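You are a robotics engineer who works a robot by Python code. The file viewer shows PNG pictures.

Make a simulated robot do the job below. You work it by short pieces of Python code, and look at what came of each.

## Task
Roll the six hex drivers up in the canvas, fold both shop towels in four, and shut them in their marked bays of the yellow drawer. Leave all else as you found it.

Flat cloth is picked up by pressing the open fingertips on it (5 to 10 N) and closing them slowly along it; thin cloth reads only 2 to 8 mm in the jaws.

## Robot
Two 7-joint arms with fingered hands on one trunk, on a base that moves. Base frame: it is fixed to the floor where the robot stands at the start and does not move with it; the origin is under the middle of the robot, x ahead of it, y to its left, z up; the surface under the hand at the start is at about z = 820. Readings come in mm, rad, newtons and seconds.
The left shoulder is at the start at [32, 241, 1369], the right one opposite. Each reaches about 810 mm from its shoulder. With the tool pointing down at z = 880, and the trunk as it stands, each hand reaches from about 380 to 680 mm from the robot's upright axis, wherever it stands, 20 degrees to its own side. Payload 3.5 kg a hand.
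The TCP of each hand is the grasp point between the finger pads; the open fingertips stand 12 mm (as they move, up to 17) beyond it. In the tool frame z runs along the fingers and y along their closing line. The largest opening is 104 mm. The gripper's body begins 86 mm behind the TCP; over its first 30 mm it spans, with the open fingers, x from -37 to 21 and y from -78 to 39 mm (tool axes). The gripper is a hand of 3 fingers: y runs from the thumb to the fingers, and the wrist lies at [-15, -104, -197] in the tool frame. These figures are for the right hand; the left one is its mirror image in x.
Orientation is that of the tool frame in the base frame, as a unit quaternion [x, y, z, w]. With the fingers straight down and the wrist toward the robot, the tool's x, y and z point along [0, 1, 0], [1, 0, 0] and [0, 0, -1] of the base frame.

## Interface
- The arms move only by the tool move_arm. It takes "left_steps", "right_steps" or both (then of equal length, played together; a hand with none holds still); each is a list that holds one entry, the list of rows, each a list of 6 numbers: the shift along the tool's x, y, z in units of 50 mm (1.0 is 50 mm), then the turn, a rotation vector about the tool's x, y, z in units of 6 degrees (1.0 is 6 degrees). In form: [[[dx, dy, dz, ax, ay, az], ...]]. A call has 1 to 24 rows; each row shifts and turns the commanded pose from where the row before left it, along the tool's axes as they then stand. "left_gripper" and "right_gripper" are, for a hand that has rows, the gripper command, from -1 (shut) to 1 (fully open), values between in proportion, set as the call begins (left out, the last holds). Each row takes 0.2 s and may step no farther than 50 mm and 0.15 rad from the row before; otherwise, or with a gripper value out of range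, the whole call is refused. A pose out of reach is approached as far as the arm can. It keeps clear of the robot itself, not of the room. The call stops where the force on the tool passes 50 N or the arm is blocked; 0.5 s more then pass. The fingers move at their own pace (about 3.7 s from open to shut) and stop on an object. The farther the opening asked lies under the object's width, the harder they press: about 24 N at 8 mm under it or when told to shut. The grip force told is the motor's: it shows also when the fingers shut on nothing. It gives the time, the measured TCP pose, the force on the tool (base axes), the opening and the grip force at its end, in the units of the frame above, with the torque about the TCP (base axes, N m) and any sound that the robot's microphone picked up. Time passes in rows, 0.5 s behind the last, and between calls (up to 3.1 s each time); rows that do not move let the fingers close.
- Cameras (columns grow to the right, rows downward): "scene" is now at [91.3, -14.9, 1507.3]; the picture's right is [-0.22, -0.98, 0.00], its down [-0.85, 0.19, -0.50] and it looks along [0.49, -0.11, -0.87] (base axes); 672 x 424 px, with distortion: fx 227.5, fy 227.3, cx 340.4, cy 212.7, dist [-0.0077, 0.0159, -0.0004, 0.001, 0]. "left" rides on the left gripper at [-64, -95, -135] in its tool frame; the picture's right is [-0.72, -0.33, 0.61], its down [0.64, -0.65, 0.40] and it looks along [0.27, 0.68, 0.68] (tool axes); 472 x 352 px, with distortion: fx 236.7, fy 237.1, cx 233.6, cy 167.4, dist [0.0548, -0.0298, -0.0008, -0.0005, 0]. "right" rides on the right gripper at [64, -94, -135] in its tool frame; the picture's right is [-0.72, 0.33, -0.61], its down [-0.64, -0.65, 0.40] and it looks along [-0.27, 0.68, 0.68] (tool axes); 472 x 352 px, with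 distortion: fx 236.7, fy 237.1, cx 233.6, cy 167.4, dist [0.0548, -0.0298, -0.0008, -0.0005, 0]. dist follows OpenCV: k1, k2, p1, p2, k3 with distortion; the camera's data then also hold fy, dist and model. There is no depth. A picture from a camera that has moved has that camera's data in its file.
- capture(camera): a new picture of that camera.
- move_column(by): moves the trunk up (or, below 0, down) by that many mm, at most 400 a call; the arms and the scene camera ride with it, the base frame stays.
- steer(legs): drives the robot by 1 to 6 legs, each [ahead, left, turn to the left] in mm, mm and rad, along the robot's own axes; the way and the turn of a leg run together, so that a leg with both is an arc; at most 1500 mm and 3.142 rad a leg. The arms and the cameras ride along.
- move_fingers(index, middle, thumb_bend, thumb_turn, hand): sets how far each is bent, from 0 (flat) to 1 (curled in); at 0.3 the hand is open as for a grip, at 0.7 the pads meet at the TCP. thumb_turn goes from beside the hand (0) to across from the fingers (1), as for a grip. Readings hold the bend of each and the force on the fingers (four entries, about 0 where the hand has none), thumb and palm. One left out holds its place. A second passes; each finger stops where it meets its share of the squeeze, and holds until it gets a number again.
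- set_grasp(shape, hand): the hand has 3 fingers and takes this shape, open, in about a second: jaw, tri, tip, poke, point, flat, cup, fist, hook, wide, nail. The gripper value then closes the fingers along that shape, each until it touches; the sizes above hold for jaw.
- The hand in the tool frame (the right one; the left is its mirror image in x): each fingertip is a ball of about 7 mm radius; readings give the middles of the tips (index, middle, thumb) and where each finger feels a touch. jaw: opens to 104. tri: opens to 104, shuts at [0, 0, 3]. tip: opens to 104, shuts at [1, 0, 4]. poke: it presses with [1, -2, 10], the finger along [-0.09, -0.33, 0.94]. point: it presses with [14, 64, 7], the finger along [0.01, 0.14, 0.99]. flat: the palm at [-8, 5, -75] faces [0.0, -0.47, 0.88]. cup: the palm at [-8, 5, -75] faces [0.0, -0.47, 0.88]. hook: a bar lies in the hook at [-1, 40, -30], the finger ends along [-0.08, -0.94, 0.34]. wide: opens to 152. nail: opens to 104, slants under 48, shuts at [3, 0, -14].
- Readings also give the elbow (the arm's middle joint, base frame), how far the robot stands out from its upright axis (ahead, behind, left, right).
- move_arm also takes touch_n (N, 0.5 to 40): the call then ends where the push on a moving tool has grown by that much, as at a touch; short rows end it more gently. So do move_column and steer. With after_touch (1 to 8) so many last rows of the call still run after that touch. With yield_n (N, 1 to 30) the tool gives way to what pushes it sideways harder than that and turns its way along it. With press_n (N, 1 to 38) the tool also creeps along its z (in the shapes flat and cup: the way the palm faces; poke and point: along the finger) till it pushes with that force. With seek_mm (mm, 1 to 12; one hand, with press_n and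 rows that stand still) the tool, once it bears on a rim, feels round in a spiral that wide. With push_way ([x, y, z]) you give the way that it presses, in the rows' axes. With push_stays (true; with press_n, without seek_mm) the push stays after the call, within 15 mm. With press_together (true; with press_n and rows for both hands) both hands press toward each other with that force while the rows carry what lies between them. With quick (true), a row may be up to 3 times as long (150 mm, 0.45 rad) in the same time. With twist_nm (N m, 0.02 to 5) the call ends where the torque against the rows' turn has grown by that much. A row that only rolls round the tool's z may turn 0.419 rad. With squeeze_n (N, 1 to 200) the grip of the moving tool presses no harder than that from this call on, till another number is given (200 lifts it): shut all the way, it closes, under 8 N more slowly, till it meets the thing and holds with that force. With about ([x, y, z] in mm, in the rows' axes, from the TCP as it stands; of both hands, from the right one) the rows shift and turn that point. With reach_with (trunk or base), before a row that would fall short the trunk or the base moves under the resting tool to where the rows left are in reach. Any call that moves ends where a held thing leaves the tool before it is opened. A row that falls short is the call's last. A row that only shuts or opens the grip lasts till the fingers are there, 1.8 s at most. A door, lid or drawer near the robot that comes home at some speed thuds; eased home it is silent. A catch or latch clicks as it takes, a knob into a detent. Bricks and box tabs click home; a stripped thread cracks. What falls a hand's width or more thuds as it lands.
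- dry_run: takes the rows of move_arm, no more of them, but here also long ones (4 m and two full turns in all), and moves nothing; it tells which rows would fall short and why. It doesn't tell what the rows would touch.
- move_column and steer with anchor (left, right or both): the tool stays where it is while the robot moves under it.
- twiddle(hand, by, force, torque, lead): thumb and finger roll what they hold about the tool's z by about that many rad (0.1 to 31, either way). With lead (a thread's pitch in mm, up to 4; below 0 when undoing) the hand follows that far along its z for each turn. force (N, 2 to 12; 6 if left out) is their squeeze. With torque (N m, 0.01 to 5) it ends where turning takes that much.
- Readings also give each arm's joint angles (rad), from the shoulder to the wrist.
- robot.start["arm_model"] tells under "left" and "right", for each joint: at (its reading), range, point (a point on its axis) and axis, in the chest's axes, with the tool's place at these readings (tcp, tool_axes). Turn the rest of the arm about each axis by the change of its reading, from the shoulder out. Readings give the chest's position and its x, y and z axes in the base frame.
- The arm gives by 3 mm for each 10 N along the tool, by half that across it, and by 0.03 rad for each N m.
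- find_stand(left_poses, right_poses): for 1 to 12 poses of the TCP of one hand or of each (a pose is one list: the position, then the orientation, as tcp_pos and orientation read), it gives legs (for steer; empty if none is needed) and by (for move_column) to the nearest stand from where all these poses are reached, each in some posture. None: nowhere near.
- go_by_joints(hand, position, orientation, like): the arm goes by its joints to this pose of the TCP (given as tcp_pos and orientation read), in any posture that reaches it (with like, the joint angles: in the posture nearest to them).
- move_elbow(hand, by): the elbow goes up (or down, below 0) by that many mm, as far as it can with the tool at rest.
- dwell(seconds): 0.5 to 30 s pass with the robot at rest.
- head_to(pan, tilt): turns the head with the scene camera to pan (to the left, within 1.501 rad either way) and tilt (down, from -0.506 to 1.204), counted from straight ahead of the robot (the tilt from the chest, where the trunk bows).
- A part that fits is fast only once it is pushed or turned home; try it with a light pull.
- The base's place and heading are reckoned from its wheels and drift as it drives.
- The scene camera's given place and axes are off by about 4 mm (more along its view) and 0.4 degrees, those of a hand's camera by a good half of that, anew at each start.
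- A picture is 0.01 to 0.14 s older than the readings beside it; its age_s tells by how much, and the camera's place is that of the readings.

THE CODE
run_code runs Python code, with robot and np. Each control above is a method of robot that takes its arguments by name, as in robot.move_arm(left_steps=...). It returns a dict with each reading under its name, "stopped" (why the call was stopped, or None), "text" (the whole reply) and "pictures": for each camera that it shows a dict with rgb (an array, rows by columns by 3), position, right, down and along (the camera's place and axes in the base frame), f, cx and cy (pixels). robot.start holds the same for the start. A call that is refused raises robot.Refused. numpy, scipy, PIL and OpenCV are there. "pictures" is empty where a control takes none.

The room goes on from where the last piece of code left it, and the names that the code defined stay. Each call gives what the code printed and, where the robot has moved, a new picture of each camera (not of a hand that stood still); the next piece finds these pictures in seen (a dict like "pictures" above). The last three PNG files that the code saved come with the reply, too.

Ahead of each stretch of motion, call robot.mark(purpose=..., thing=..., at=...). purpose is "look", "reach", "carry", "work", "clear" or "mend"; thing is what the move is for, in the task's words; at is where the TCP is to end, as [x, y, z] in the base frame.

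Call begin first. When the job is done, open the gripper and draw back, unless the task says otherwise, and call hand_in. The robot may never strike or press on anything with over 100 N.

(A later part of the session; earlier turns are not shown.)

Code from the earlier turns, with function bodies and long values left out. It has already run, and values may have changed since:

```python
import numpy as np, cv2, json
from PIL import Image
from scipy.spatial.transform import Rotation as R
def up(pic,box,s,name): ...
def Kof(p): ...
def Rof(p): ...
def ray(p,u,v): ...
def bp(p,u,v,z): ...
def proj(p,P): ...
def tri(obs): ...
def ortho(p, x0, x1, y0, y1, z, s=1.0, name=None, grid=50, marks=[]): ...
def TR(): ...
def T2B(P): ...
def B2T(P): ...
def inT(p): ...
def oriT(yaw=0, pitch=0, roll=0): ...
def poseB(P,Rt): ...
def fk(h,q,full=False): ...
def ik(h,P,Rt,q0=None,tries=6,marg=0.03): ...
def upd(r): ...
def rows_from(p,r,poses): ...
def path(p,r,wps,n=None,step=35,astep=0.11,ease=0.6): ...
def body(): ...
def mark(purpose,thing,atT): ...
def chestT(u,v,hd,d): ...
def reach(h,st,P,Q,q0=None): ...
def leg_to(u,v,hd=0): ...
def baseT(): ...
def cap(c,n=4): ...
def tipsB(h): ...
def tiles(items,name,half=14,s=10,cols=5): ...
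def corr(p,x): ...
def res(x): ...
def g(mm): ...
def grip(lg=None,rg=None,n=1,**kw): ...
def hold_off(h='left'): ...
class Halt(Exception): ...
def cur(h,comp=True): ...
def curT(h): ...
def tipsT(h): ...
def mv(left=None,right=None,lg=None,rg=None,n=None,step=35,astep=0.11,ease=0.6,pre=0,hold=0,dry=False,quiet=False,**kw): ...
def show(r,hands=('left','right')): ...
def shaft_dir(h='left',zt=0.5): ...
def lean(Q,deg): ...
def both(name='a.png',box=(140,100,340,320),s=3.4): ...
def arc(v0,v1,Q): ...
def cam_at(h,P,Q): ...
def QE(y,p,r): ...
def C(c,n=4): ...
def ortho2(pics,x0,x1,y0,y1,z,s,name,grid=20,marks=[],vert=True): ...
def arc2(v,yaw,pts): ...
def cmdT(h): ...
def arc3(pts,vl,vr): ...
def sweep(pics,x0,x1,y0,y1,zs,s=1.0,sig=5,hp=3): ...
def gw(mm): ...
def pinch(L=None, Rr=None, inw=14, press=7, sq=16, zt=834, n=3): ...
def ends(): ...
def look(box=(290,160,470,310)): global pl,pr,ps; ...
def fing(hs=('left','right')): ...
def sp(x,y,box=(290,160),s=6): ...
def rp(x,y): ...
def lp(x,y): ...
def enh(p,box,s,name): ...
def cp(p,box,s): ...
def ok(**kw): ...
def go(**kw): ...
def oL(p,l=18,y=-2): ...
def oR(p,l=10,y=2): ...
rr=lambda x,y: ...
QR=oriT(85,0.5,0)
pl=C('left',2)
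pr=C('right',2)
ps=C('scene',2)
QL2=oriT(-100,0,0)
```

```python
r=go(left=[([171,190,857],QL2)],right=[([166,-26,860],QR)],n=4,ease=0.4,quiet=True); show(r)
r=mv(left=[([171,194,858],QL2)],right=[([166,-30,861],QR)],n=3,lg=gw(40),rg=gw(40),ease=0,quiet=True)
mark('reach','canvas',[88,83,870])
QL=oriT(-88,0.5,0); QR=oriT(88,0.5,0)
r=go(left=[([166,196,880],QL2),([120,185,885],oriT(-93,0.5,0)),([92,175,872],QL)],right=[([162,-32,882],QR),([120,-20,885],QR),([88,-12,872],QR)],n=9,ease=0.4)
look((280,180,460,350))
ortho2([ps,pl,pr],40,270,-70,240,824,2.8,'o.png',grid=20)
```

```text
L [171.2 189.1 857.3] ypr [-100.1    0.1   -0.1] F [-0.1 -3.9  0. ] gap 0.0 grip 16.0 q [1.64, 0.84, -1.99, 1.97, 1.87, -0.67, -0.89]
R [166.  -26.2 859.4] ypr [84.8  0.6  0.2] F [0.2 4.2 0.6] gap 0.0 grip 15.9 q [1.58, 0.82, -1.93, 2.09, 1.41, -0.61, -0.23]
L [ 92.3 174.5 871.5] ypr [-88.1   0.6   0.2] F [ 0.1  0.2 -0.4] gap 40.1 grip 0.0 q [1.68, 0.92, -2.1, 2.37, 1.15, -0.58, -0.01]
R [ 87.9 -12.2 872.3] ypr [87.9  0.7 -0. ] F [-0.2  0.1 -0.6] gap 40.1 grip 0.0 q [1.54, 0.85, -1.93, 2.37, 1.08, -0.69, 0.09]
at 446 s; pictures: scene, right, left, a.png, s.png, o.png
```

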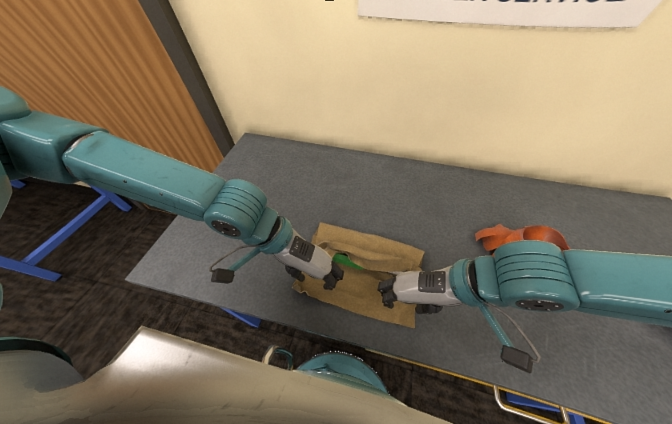

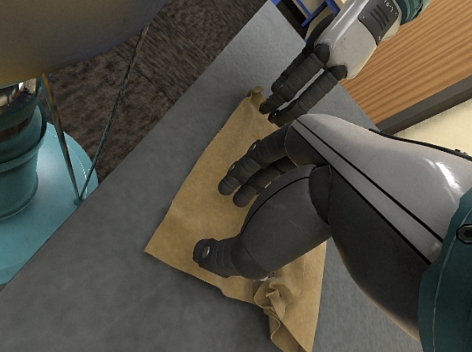

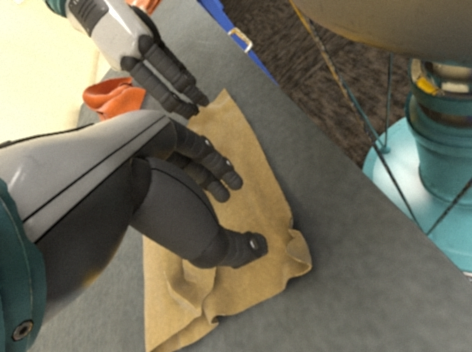

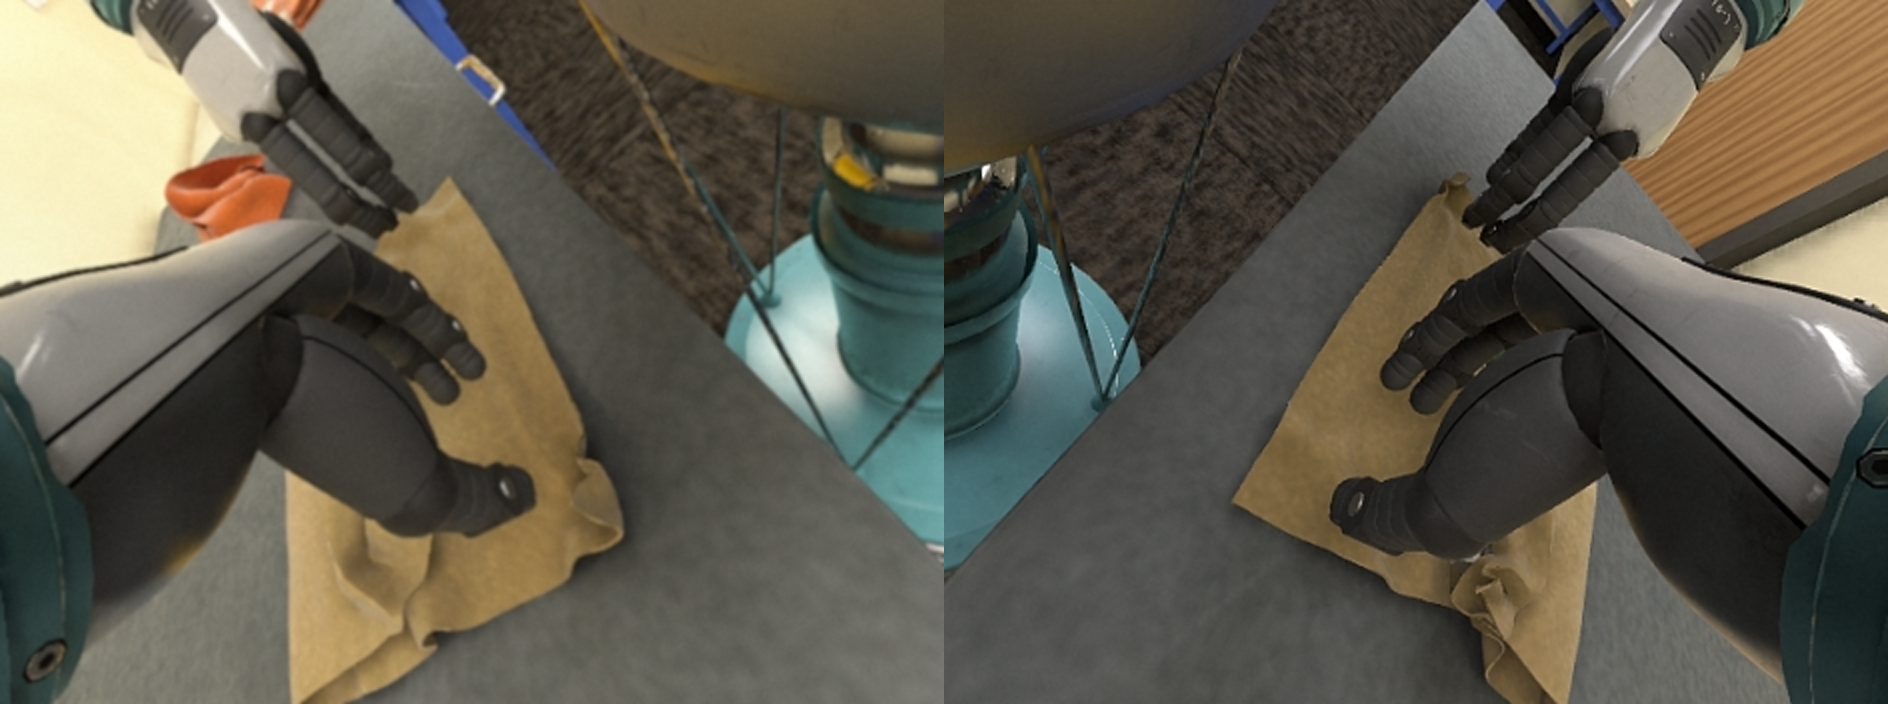

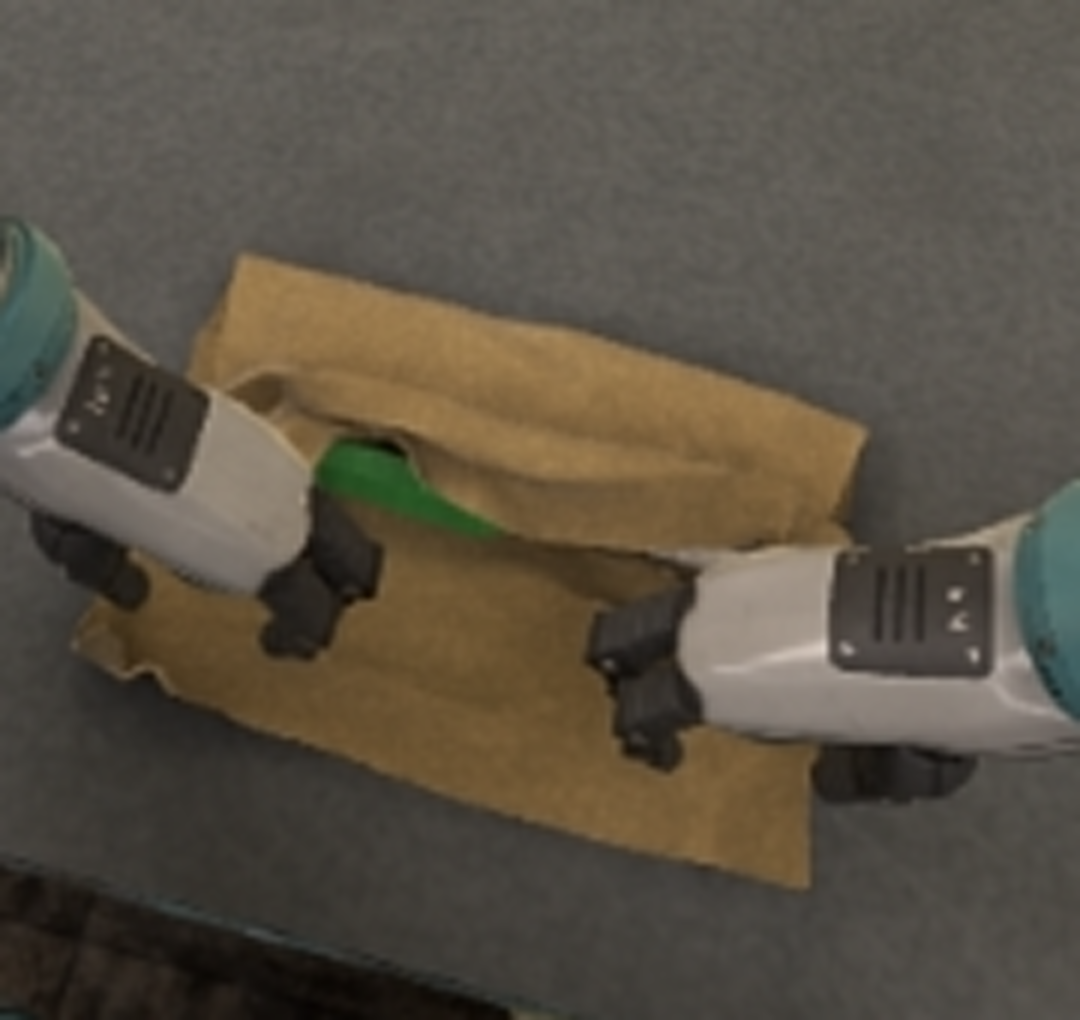

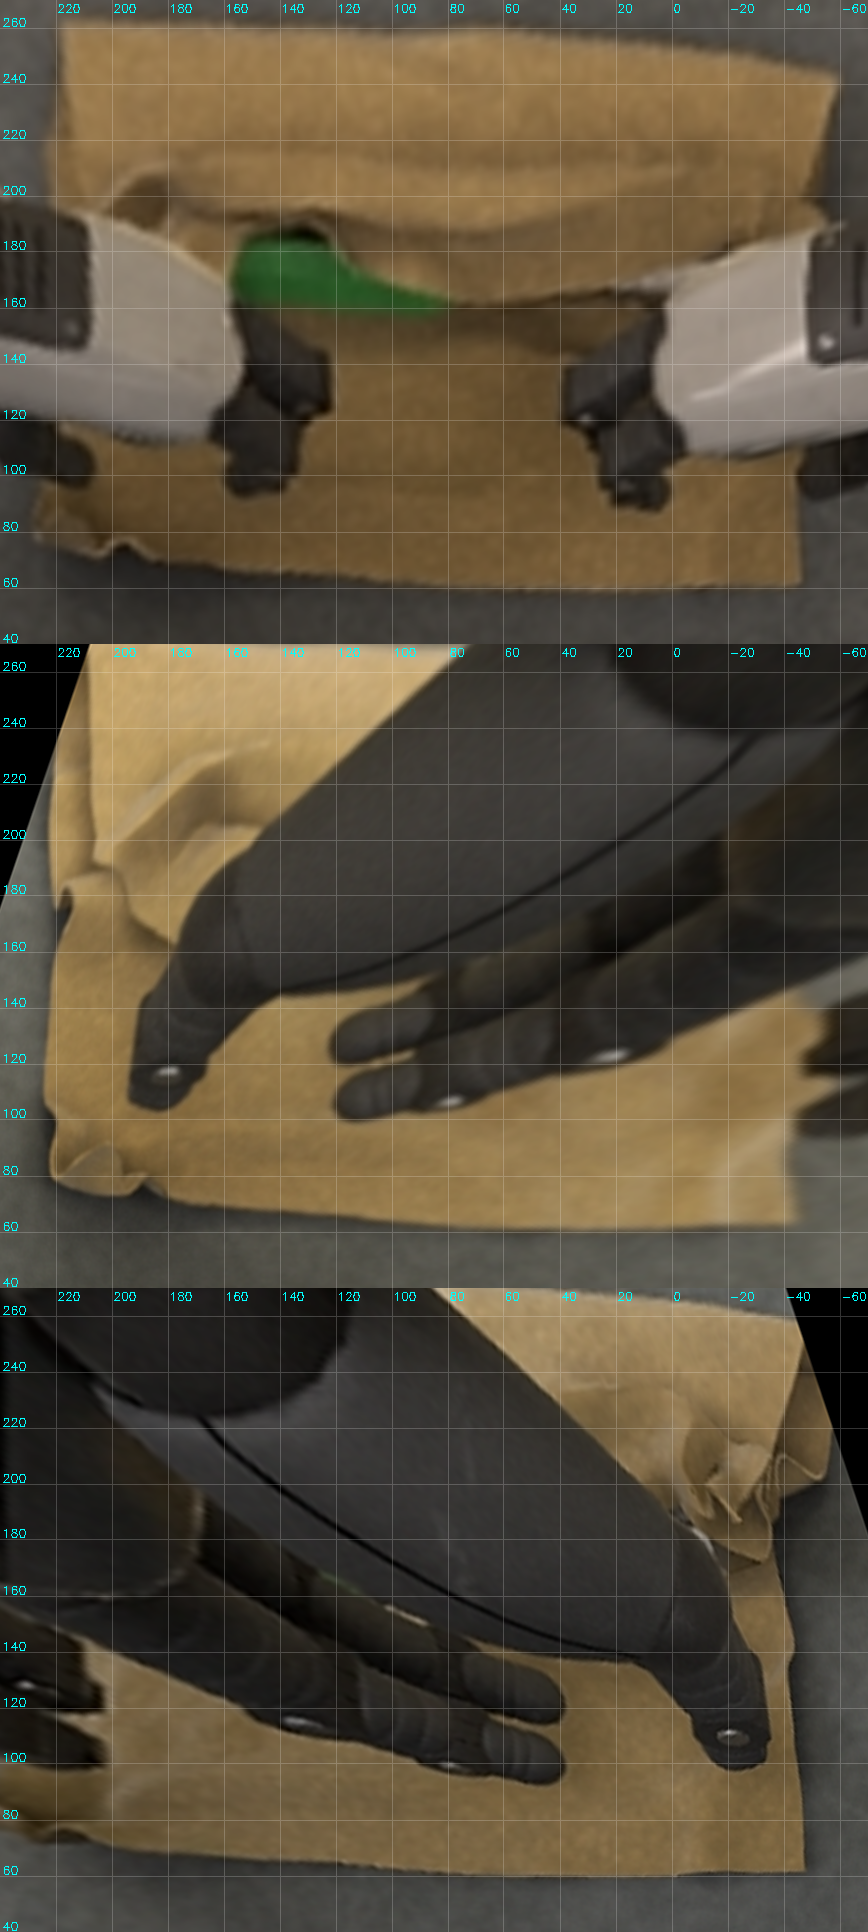

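```python
mark('reach','canvas',[80,83,833])
QL=oriT(-93,0.5,0); QR=oriT(90,0.5,0)
r=pinch(L=(84,176,QL),Rr=(76,-10,QR),inw=0,n=5)
mark('work','canvas',[180,83,935])
QL=oriT(-90,0,0); QR=oriT(90,0,0)
r=go(left=[([100,176,875],QL),([140,176,912],QL),([178,176,935],QL)],right=[([95,-10,875],QR),([138,-10,918],QR),([178,-10,945],QR)],n=11,ease=0.4)
look((280,160,460,340))
```

```text
L [ 84.  174.5 832.6] ypr [-93.2   0.3   0.3] F [-0.2 -1.8  5.9] gap 6.3 grip 15.1 q [1.62, 0.87, -2.18, 2.29, 1.13, -0.48, -0.13]
R [ 76.1  -8.6 833.4] ypr [89.9  0.3 -0.2] F [-1.1  0.2  9.6] gap 0.0 grip 14.2 q [1.42, 0.82, -1.96, 2.31, 0.96, -0.65, 0.08]
left [[-5.5, 23.3, 4.2], [10.6, 8.6, 4.3], [0.2, -1.7, 2.9]]
right [[6.2, 23.6, 4.3], [-12.4, 2.9, 4.9], [-0.4, -7.2, 4.3]]
L [177.9 176.1 933.4] ypr [-90.    0.3  -0.3] F [-1.8 -0.8 -1. ] gap 1.7 grip 16.0 q [1.87, 0.86, -2.0, 2.11, 1.83, -0.67, -0.53]
R [177.8  -9.9 943.9] ypr [89.9  0.5  0. ] F [-0.5  0.6 -0.5] gap 0.0 grip 15.8 q [1.74, 0.79, -1.8, 2.1, 1.7, -0.77, -0.36]
at 454 s; pictures: scene, right, left, a.png, s.png
```

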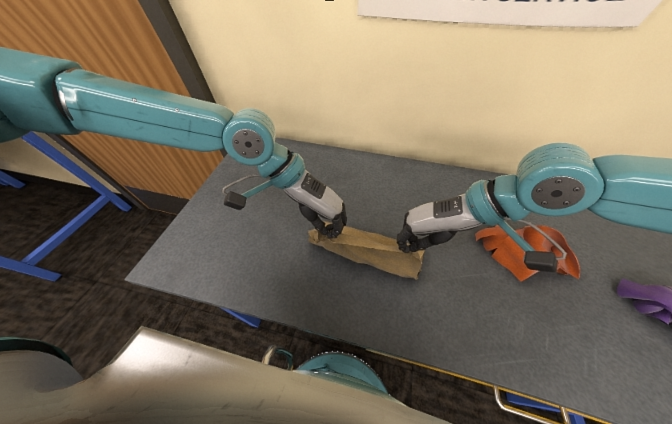

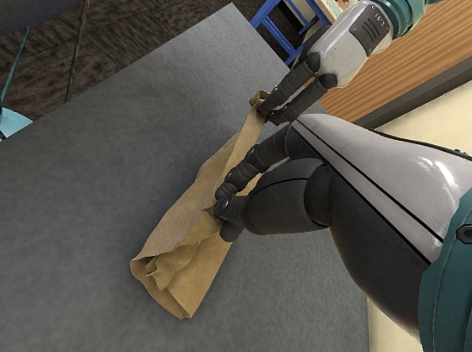

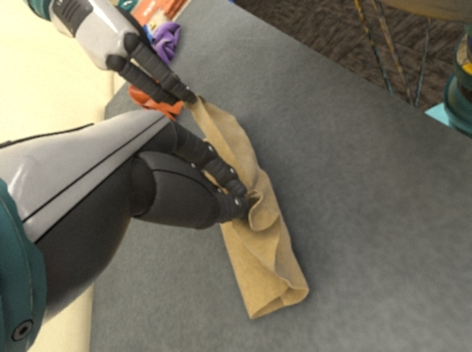

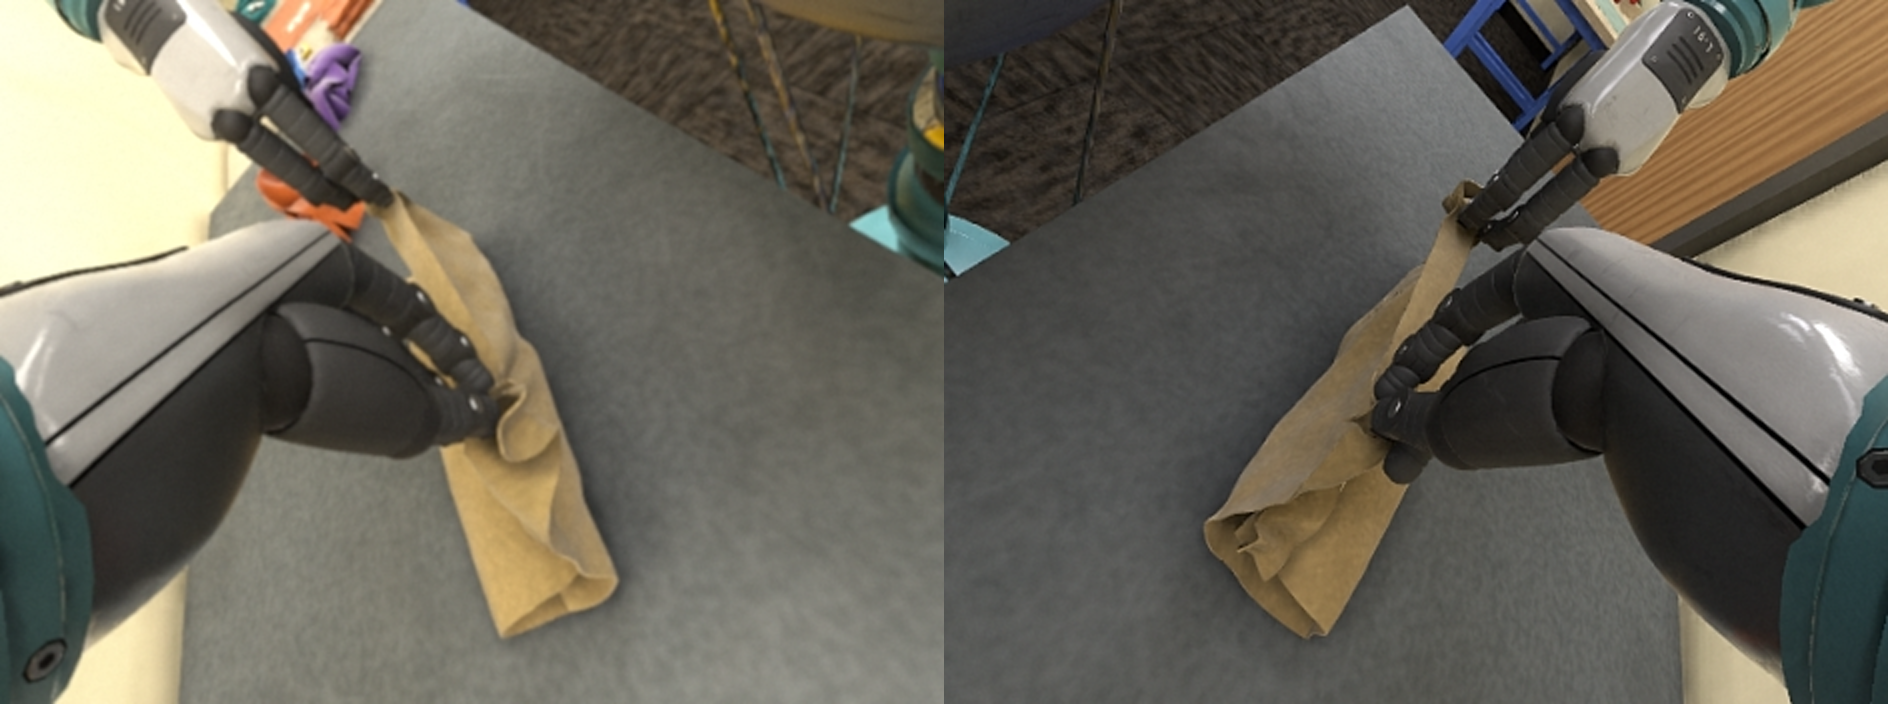

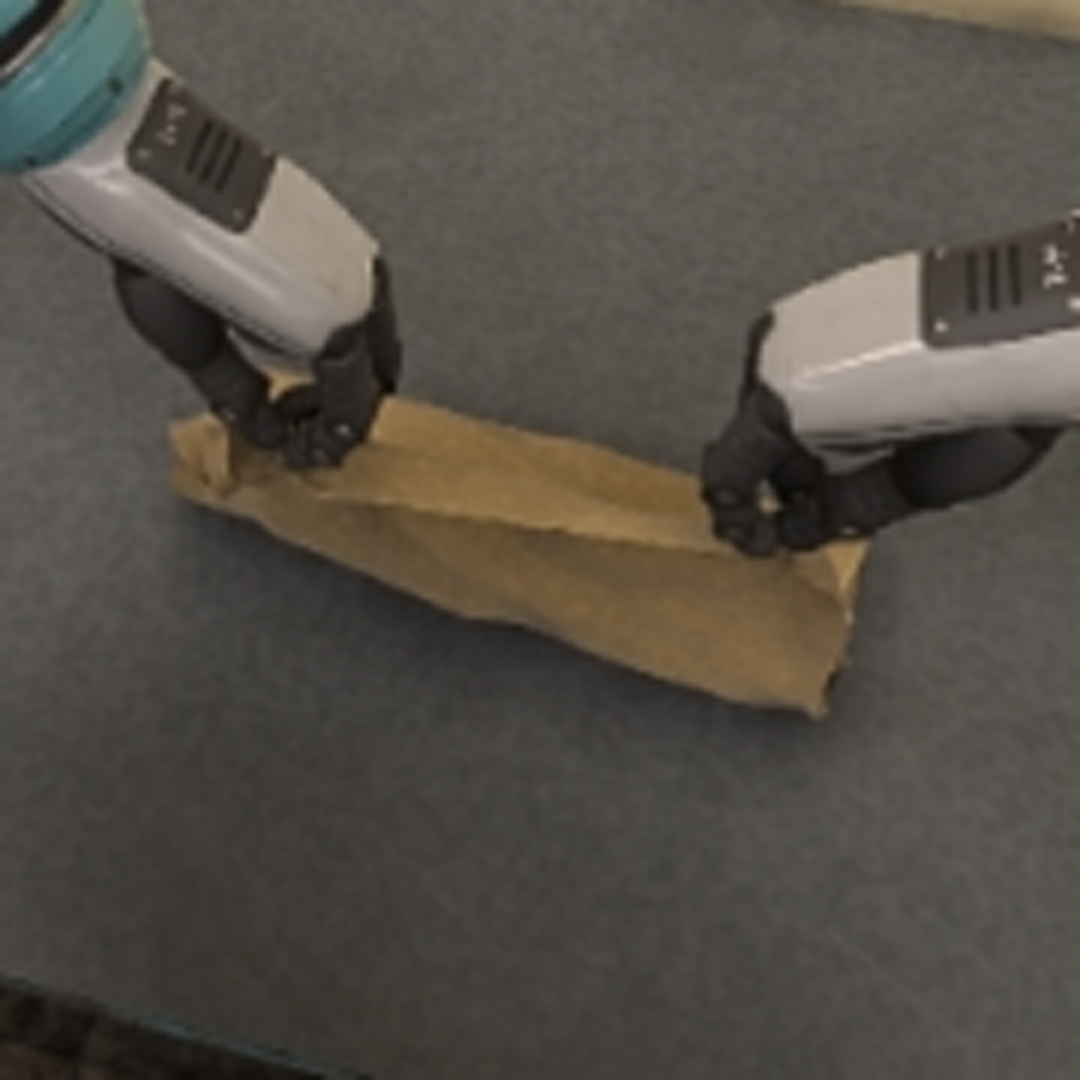

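```python
for nm,(p,x,y),z in [('Lnear',lp(617,585),830),('Lfar',lp(503,637),838),('Rnear',rp(1205,530),828),('Rfar',rp(1318,637),838)]: print(nm,bp(p,x,y,z))
ortho2([pl,pr],110,300,-80,250,834,3.2,'o.png',grid=10)
pl=C('left',4); pr=C('right',4)
Image.fromarray(np.hstack([cv2.resize(pl['rgb'][170:330,200:330],None,fx=5,fy=5,interpolation=cv2.INTER_CUBIC),cv2.resize(pr['rgb'][170:330,110:250],None,fx=5,fy=5,interpolation=cv2.INTER_CUBIC)])).save('a.png')
```

```text
Lnear [196.5 223.1 830. ]
Lfar [258.9 217.5 838. ]
Rnear [164.4 -42.  828. ]
Rfar [237.7 -57.  838. ]
at 454 s; pictures: o.png, a.png
```

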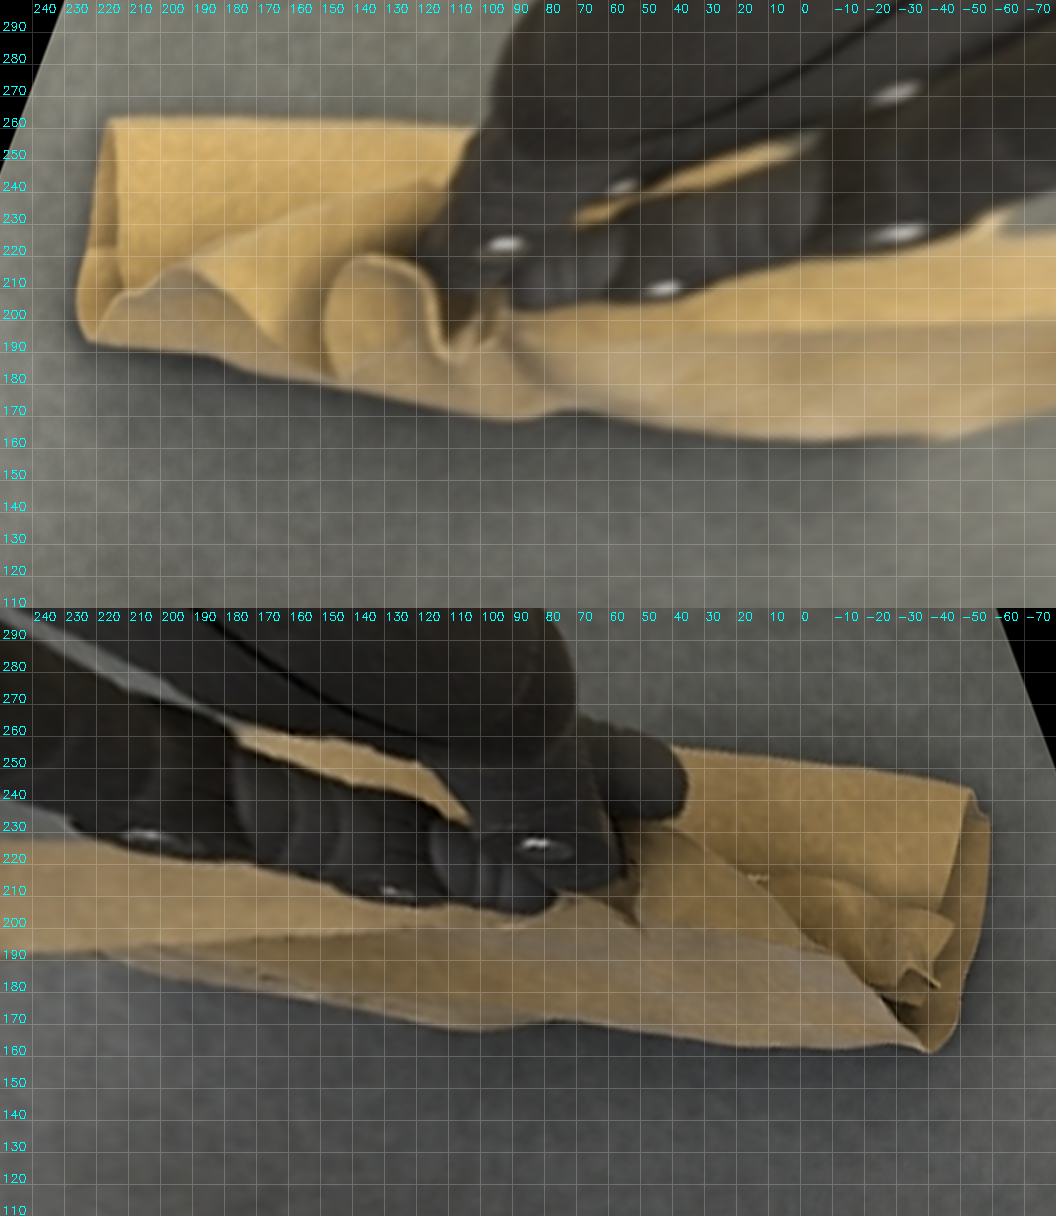

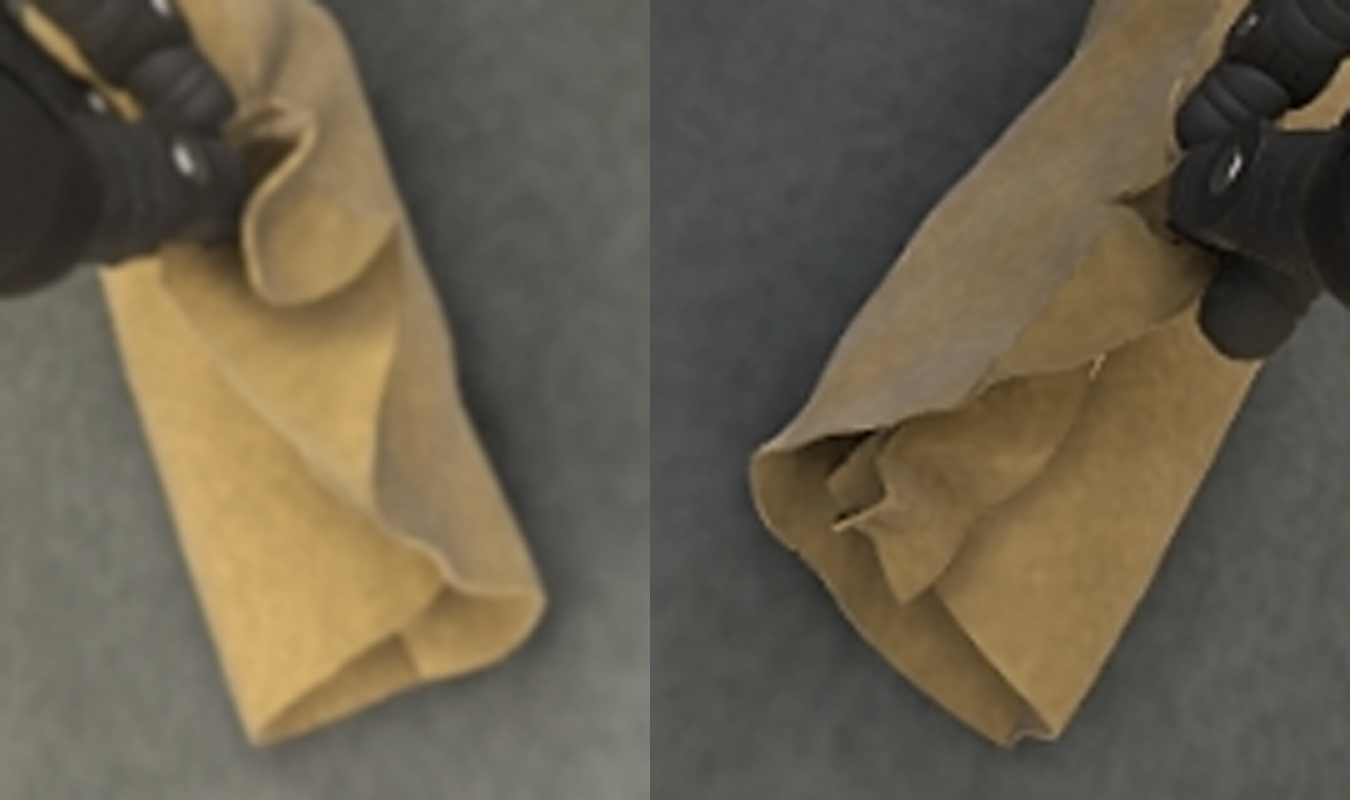

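```python
def fw(Q,d): return R.from_euler('y',d,degrees=True)*Q    # hand body leans away from the robot by d
print(fw(QL,30).apply([0,0,-100]))
mark('work','canvas',[272,83,872])
r=go(left=[([222,176,932],fw(QL,12)),([258,177,905],fw(QL,26)),([278,178,874],fw(QL,35))],right=[([215,-10,945],fw(QR,12)),([252,-11,915],fw(QR,26)),([274,-12,876],fw(QR,35))],n=12,ease=0.4)
look((280,150,460,330))
```

```text
[50.   0.  86.6]
L [279.1 179.  874. ] ypr [-90.    0.1 -34.9] F [-3.7 -2.6  1.8] gap 1.7 grip 15.2 q [1.47, 0.28, -1.78, 0.69, 2.47, -1.5, -1.12]
R [273.8 -12.4 875.5] ypr [89.9 -0.  35.3] F [-0.6 -0.3  0.4] gap 0.0 grip 16.3 q [1.42, 0.24, -1.64, 0.72, 2.35, -1.49, -1.03]
at 456 s; pictures: scene, right, left, a.png, s.png
```

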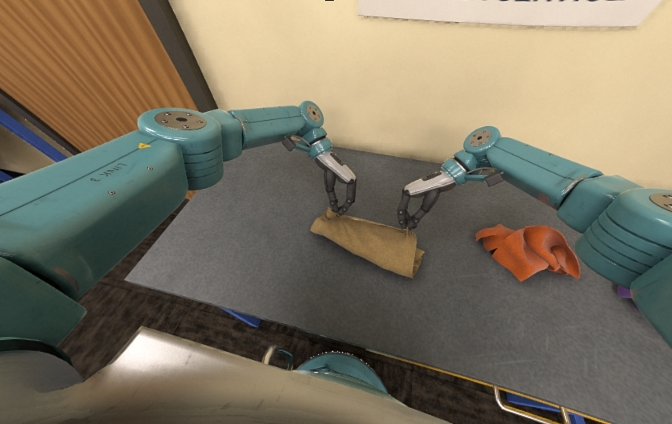

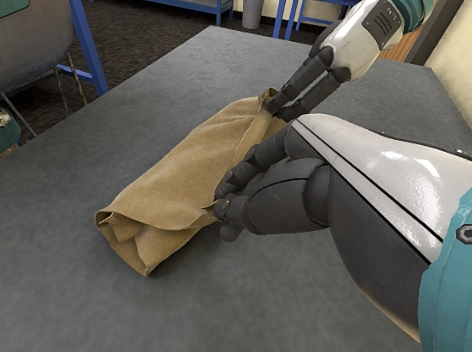

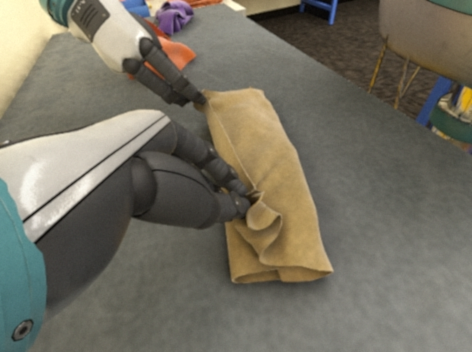

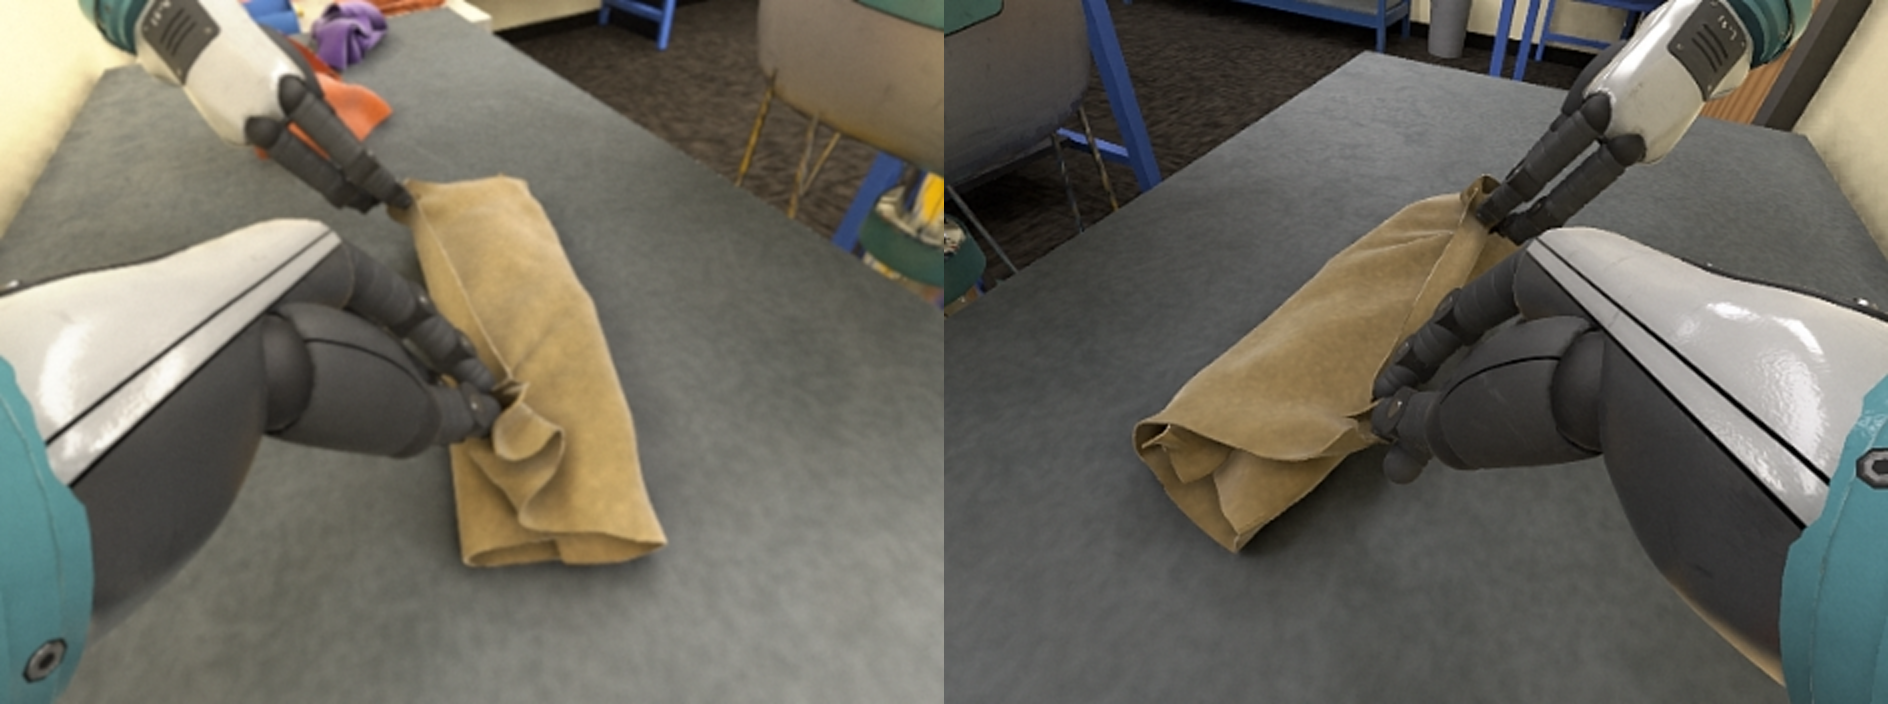

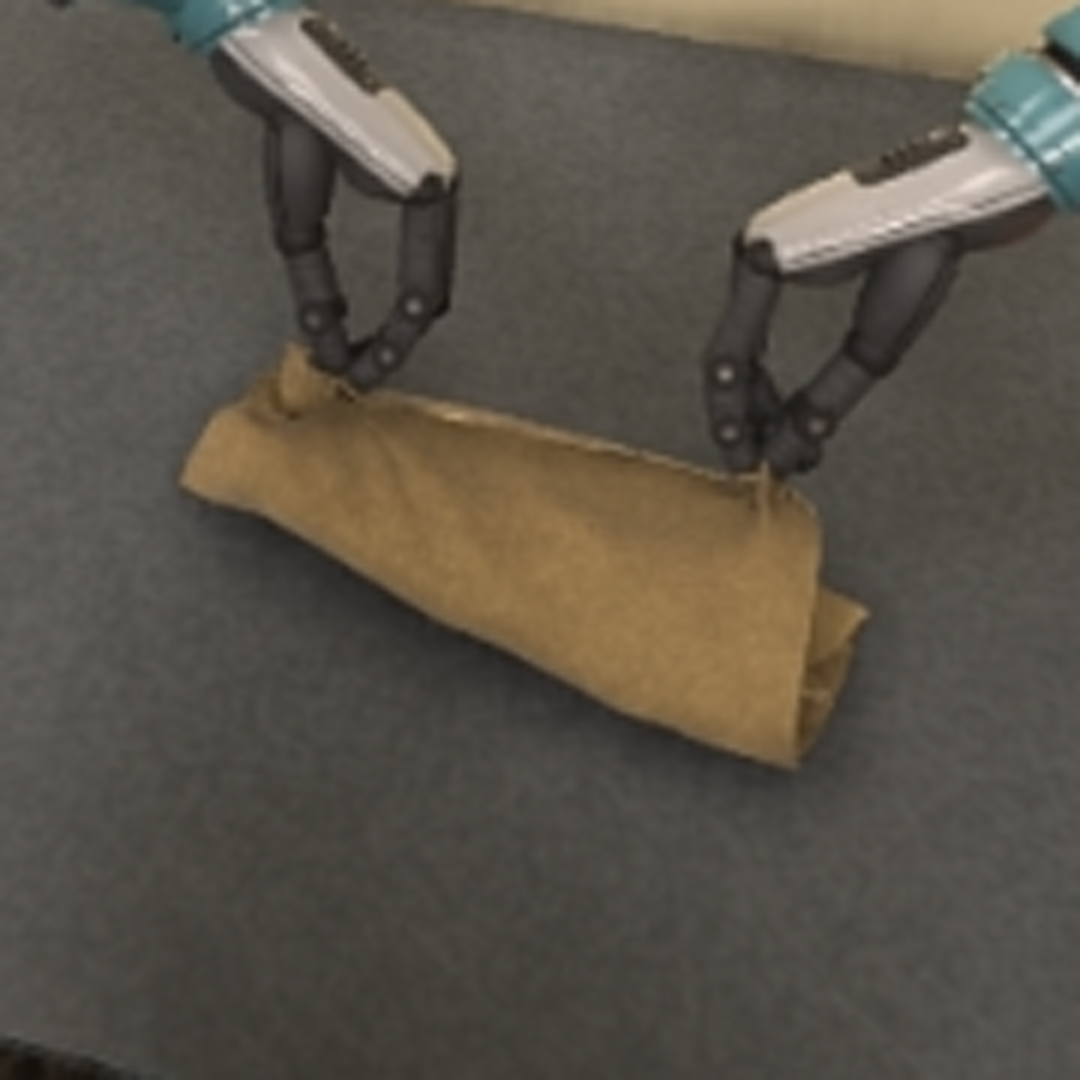

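```python
s_=cp(ps,(280,150),6)
print('Lnear',tri([lp(665,543),s_(182,480)]),'Lfar',bp(*lp(465,565),826))
print('Rnear',tri([rp(1135,432),s_(795,768)]),'Rfar',tri([rp(1238,551),s_(868,610)]))
ortho2([ps,pl,pr],130,330,-80,250,840,2.8,'o.png',grid=20)
```

```text
Lnear (array([226.9, 231.9, 834.1]), [[0.3, 0.2], [0.1, -0.0]]) Lfar [299.9 209.2 826. ]
Rnear (array([161.9, -31.1, 836.4]), [[-1.3, 0.7], [-0.4, -0.3]]) Rfar (array([233. , -57.3, 838.1]), [[1.9, -1.4], [0.5, 0.4]])
at 456 s; pictures: o.png
```

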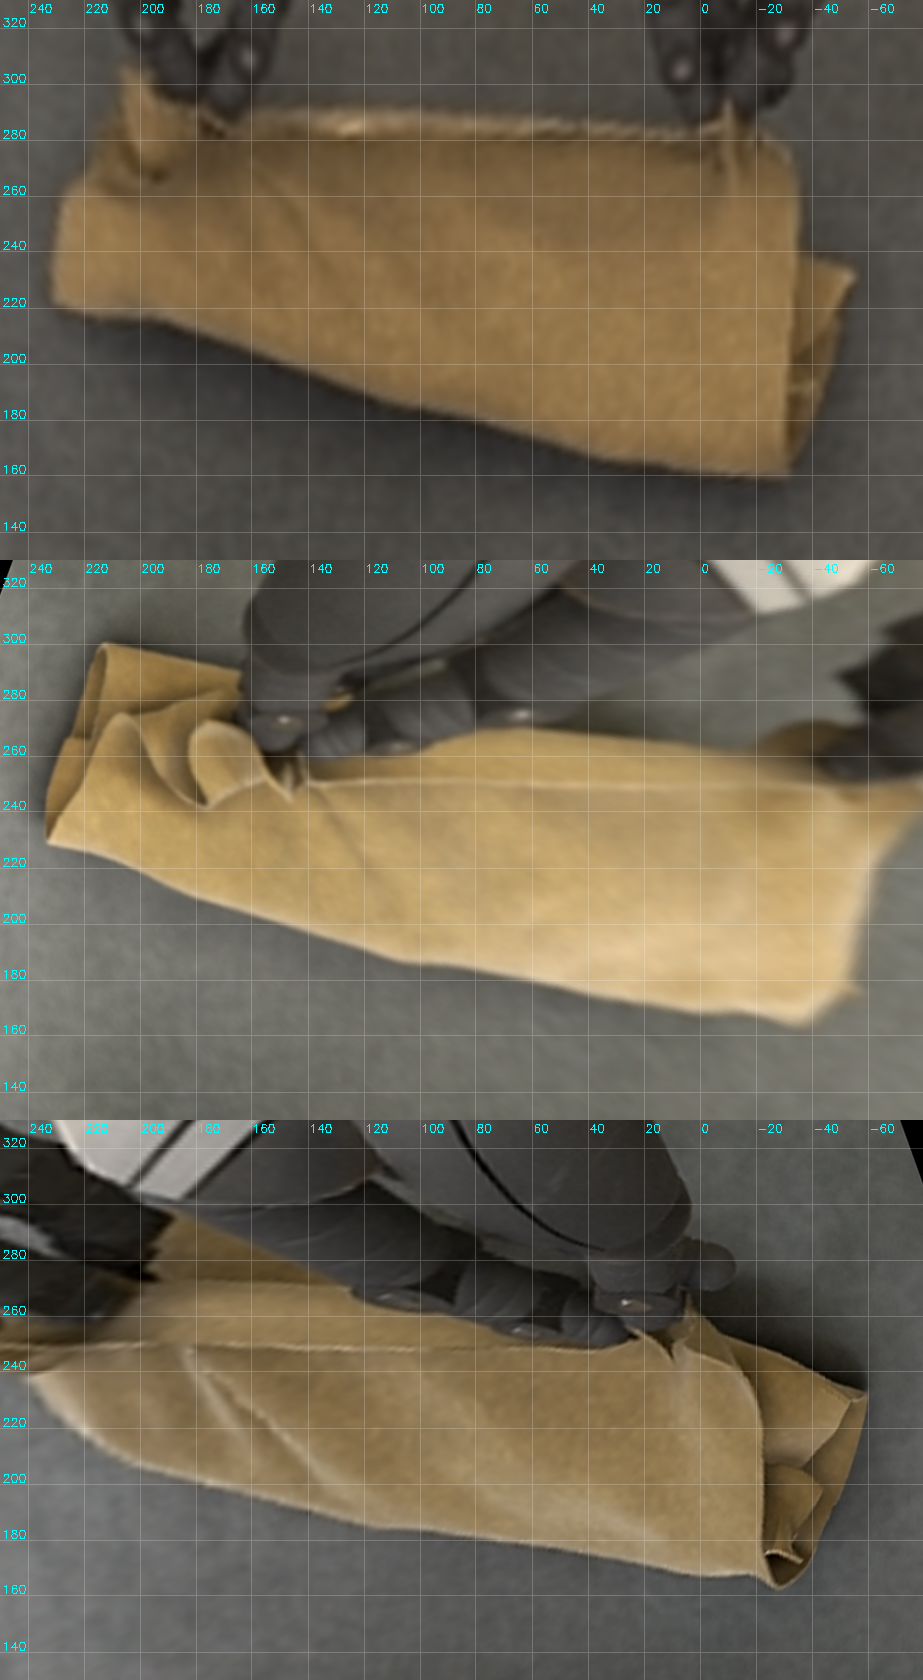

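```python
mark('mend','canvas',[220,84,970])
r=go(left=[([262,181,915],fw(QL,30)),([240,184,965],fw(QL,25))],right=[([235,-8,925],fw(QR,30)),([192,-2,966],fw(QR,25))],n=11,ease=0.4)
def ends(name='a.png'):
    global pl,pr,ps
    pl=C('left',3); pr=C('right',3); ps=C('scene',3)
    Image.fromarray(np.hstack([cv2.resize(pl['rgb'][110:330,190:390],None,fx=4,fy=4,interpolation=cv2.INTER_CUBIC),cv2.resize(pr['rgb'][110:330,60:260],None,fx=4,fy=4,interpolation=cv2.INTER_CUBIC)])).save(name)
    up(ps,(280,150,460,330),5,'s.png')
ends()
```

```text
L [239.2 183.1 964.8] ypr [-90.    0.2 -24.9] F [-3.9 -2.6  0.4] gap 1.7 grip 15.9 q [1.68, 0.64, -1.74, 1.44, 2.35, -1.24, -0.83]
R [192.4  -2.3 965.8] ypr [90.2  0.2 24.9] F [ 0.2  1.  -0.4] gap 0.0 grip 15.8 q [1.65, 0.63, -1.69, 1.66, 2.24, -1.11, -0.61]
at 459 s; pictures: scene, right, left, a.png, s.png
```

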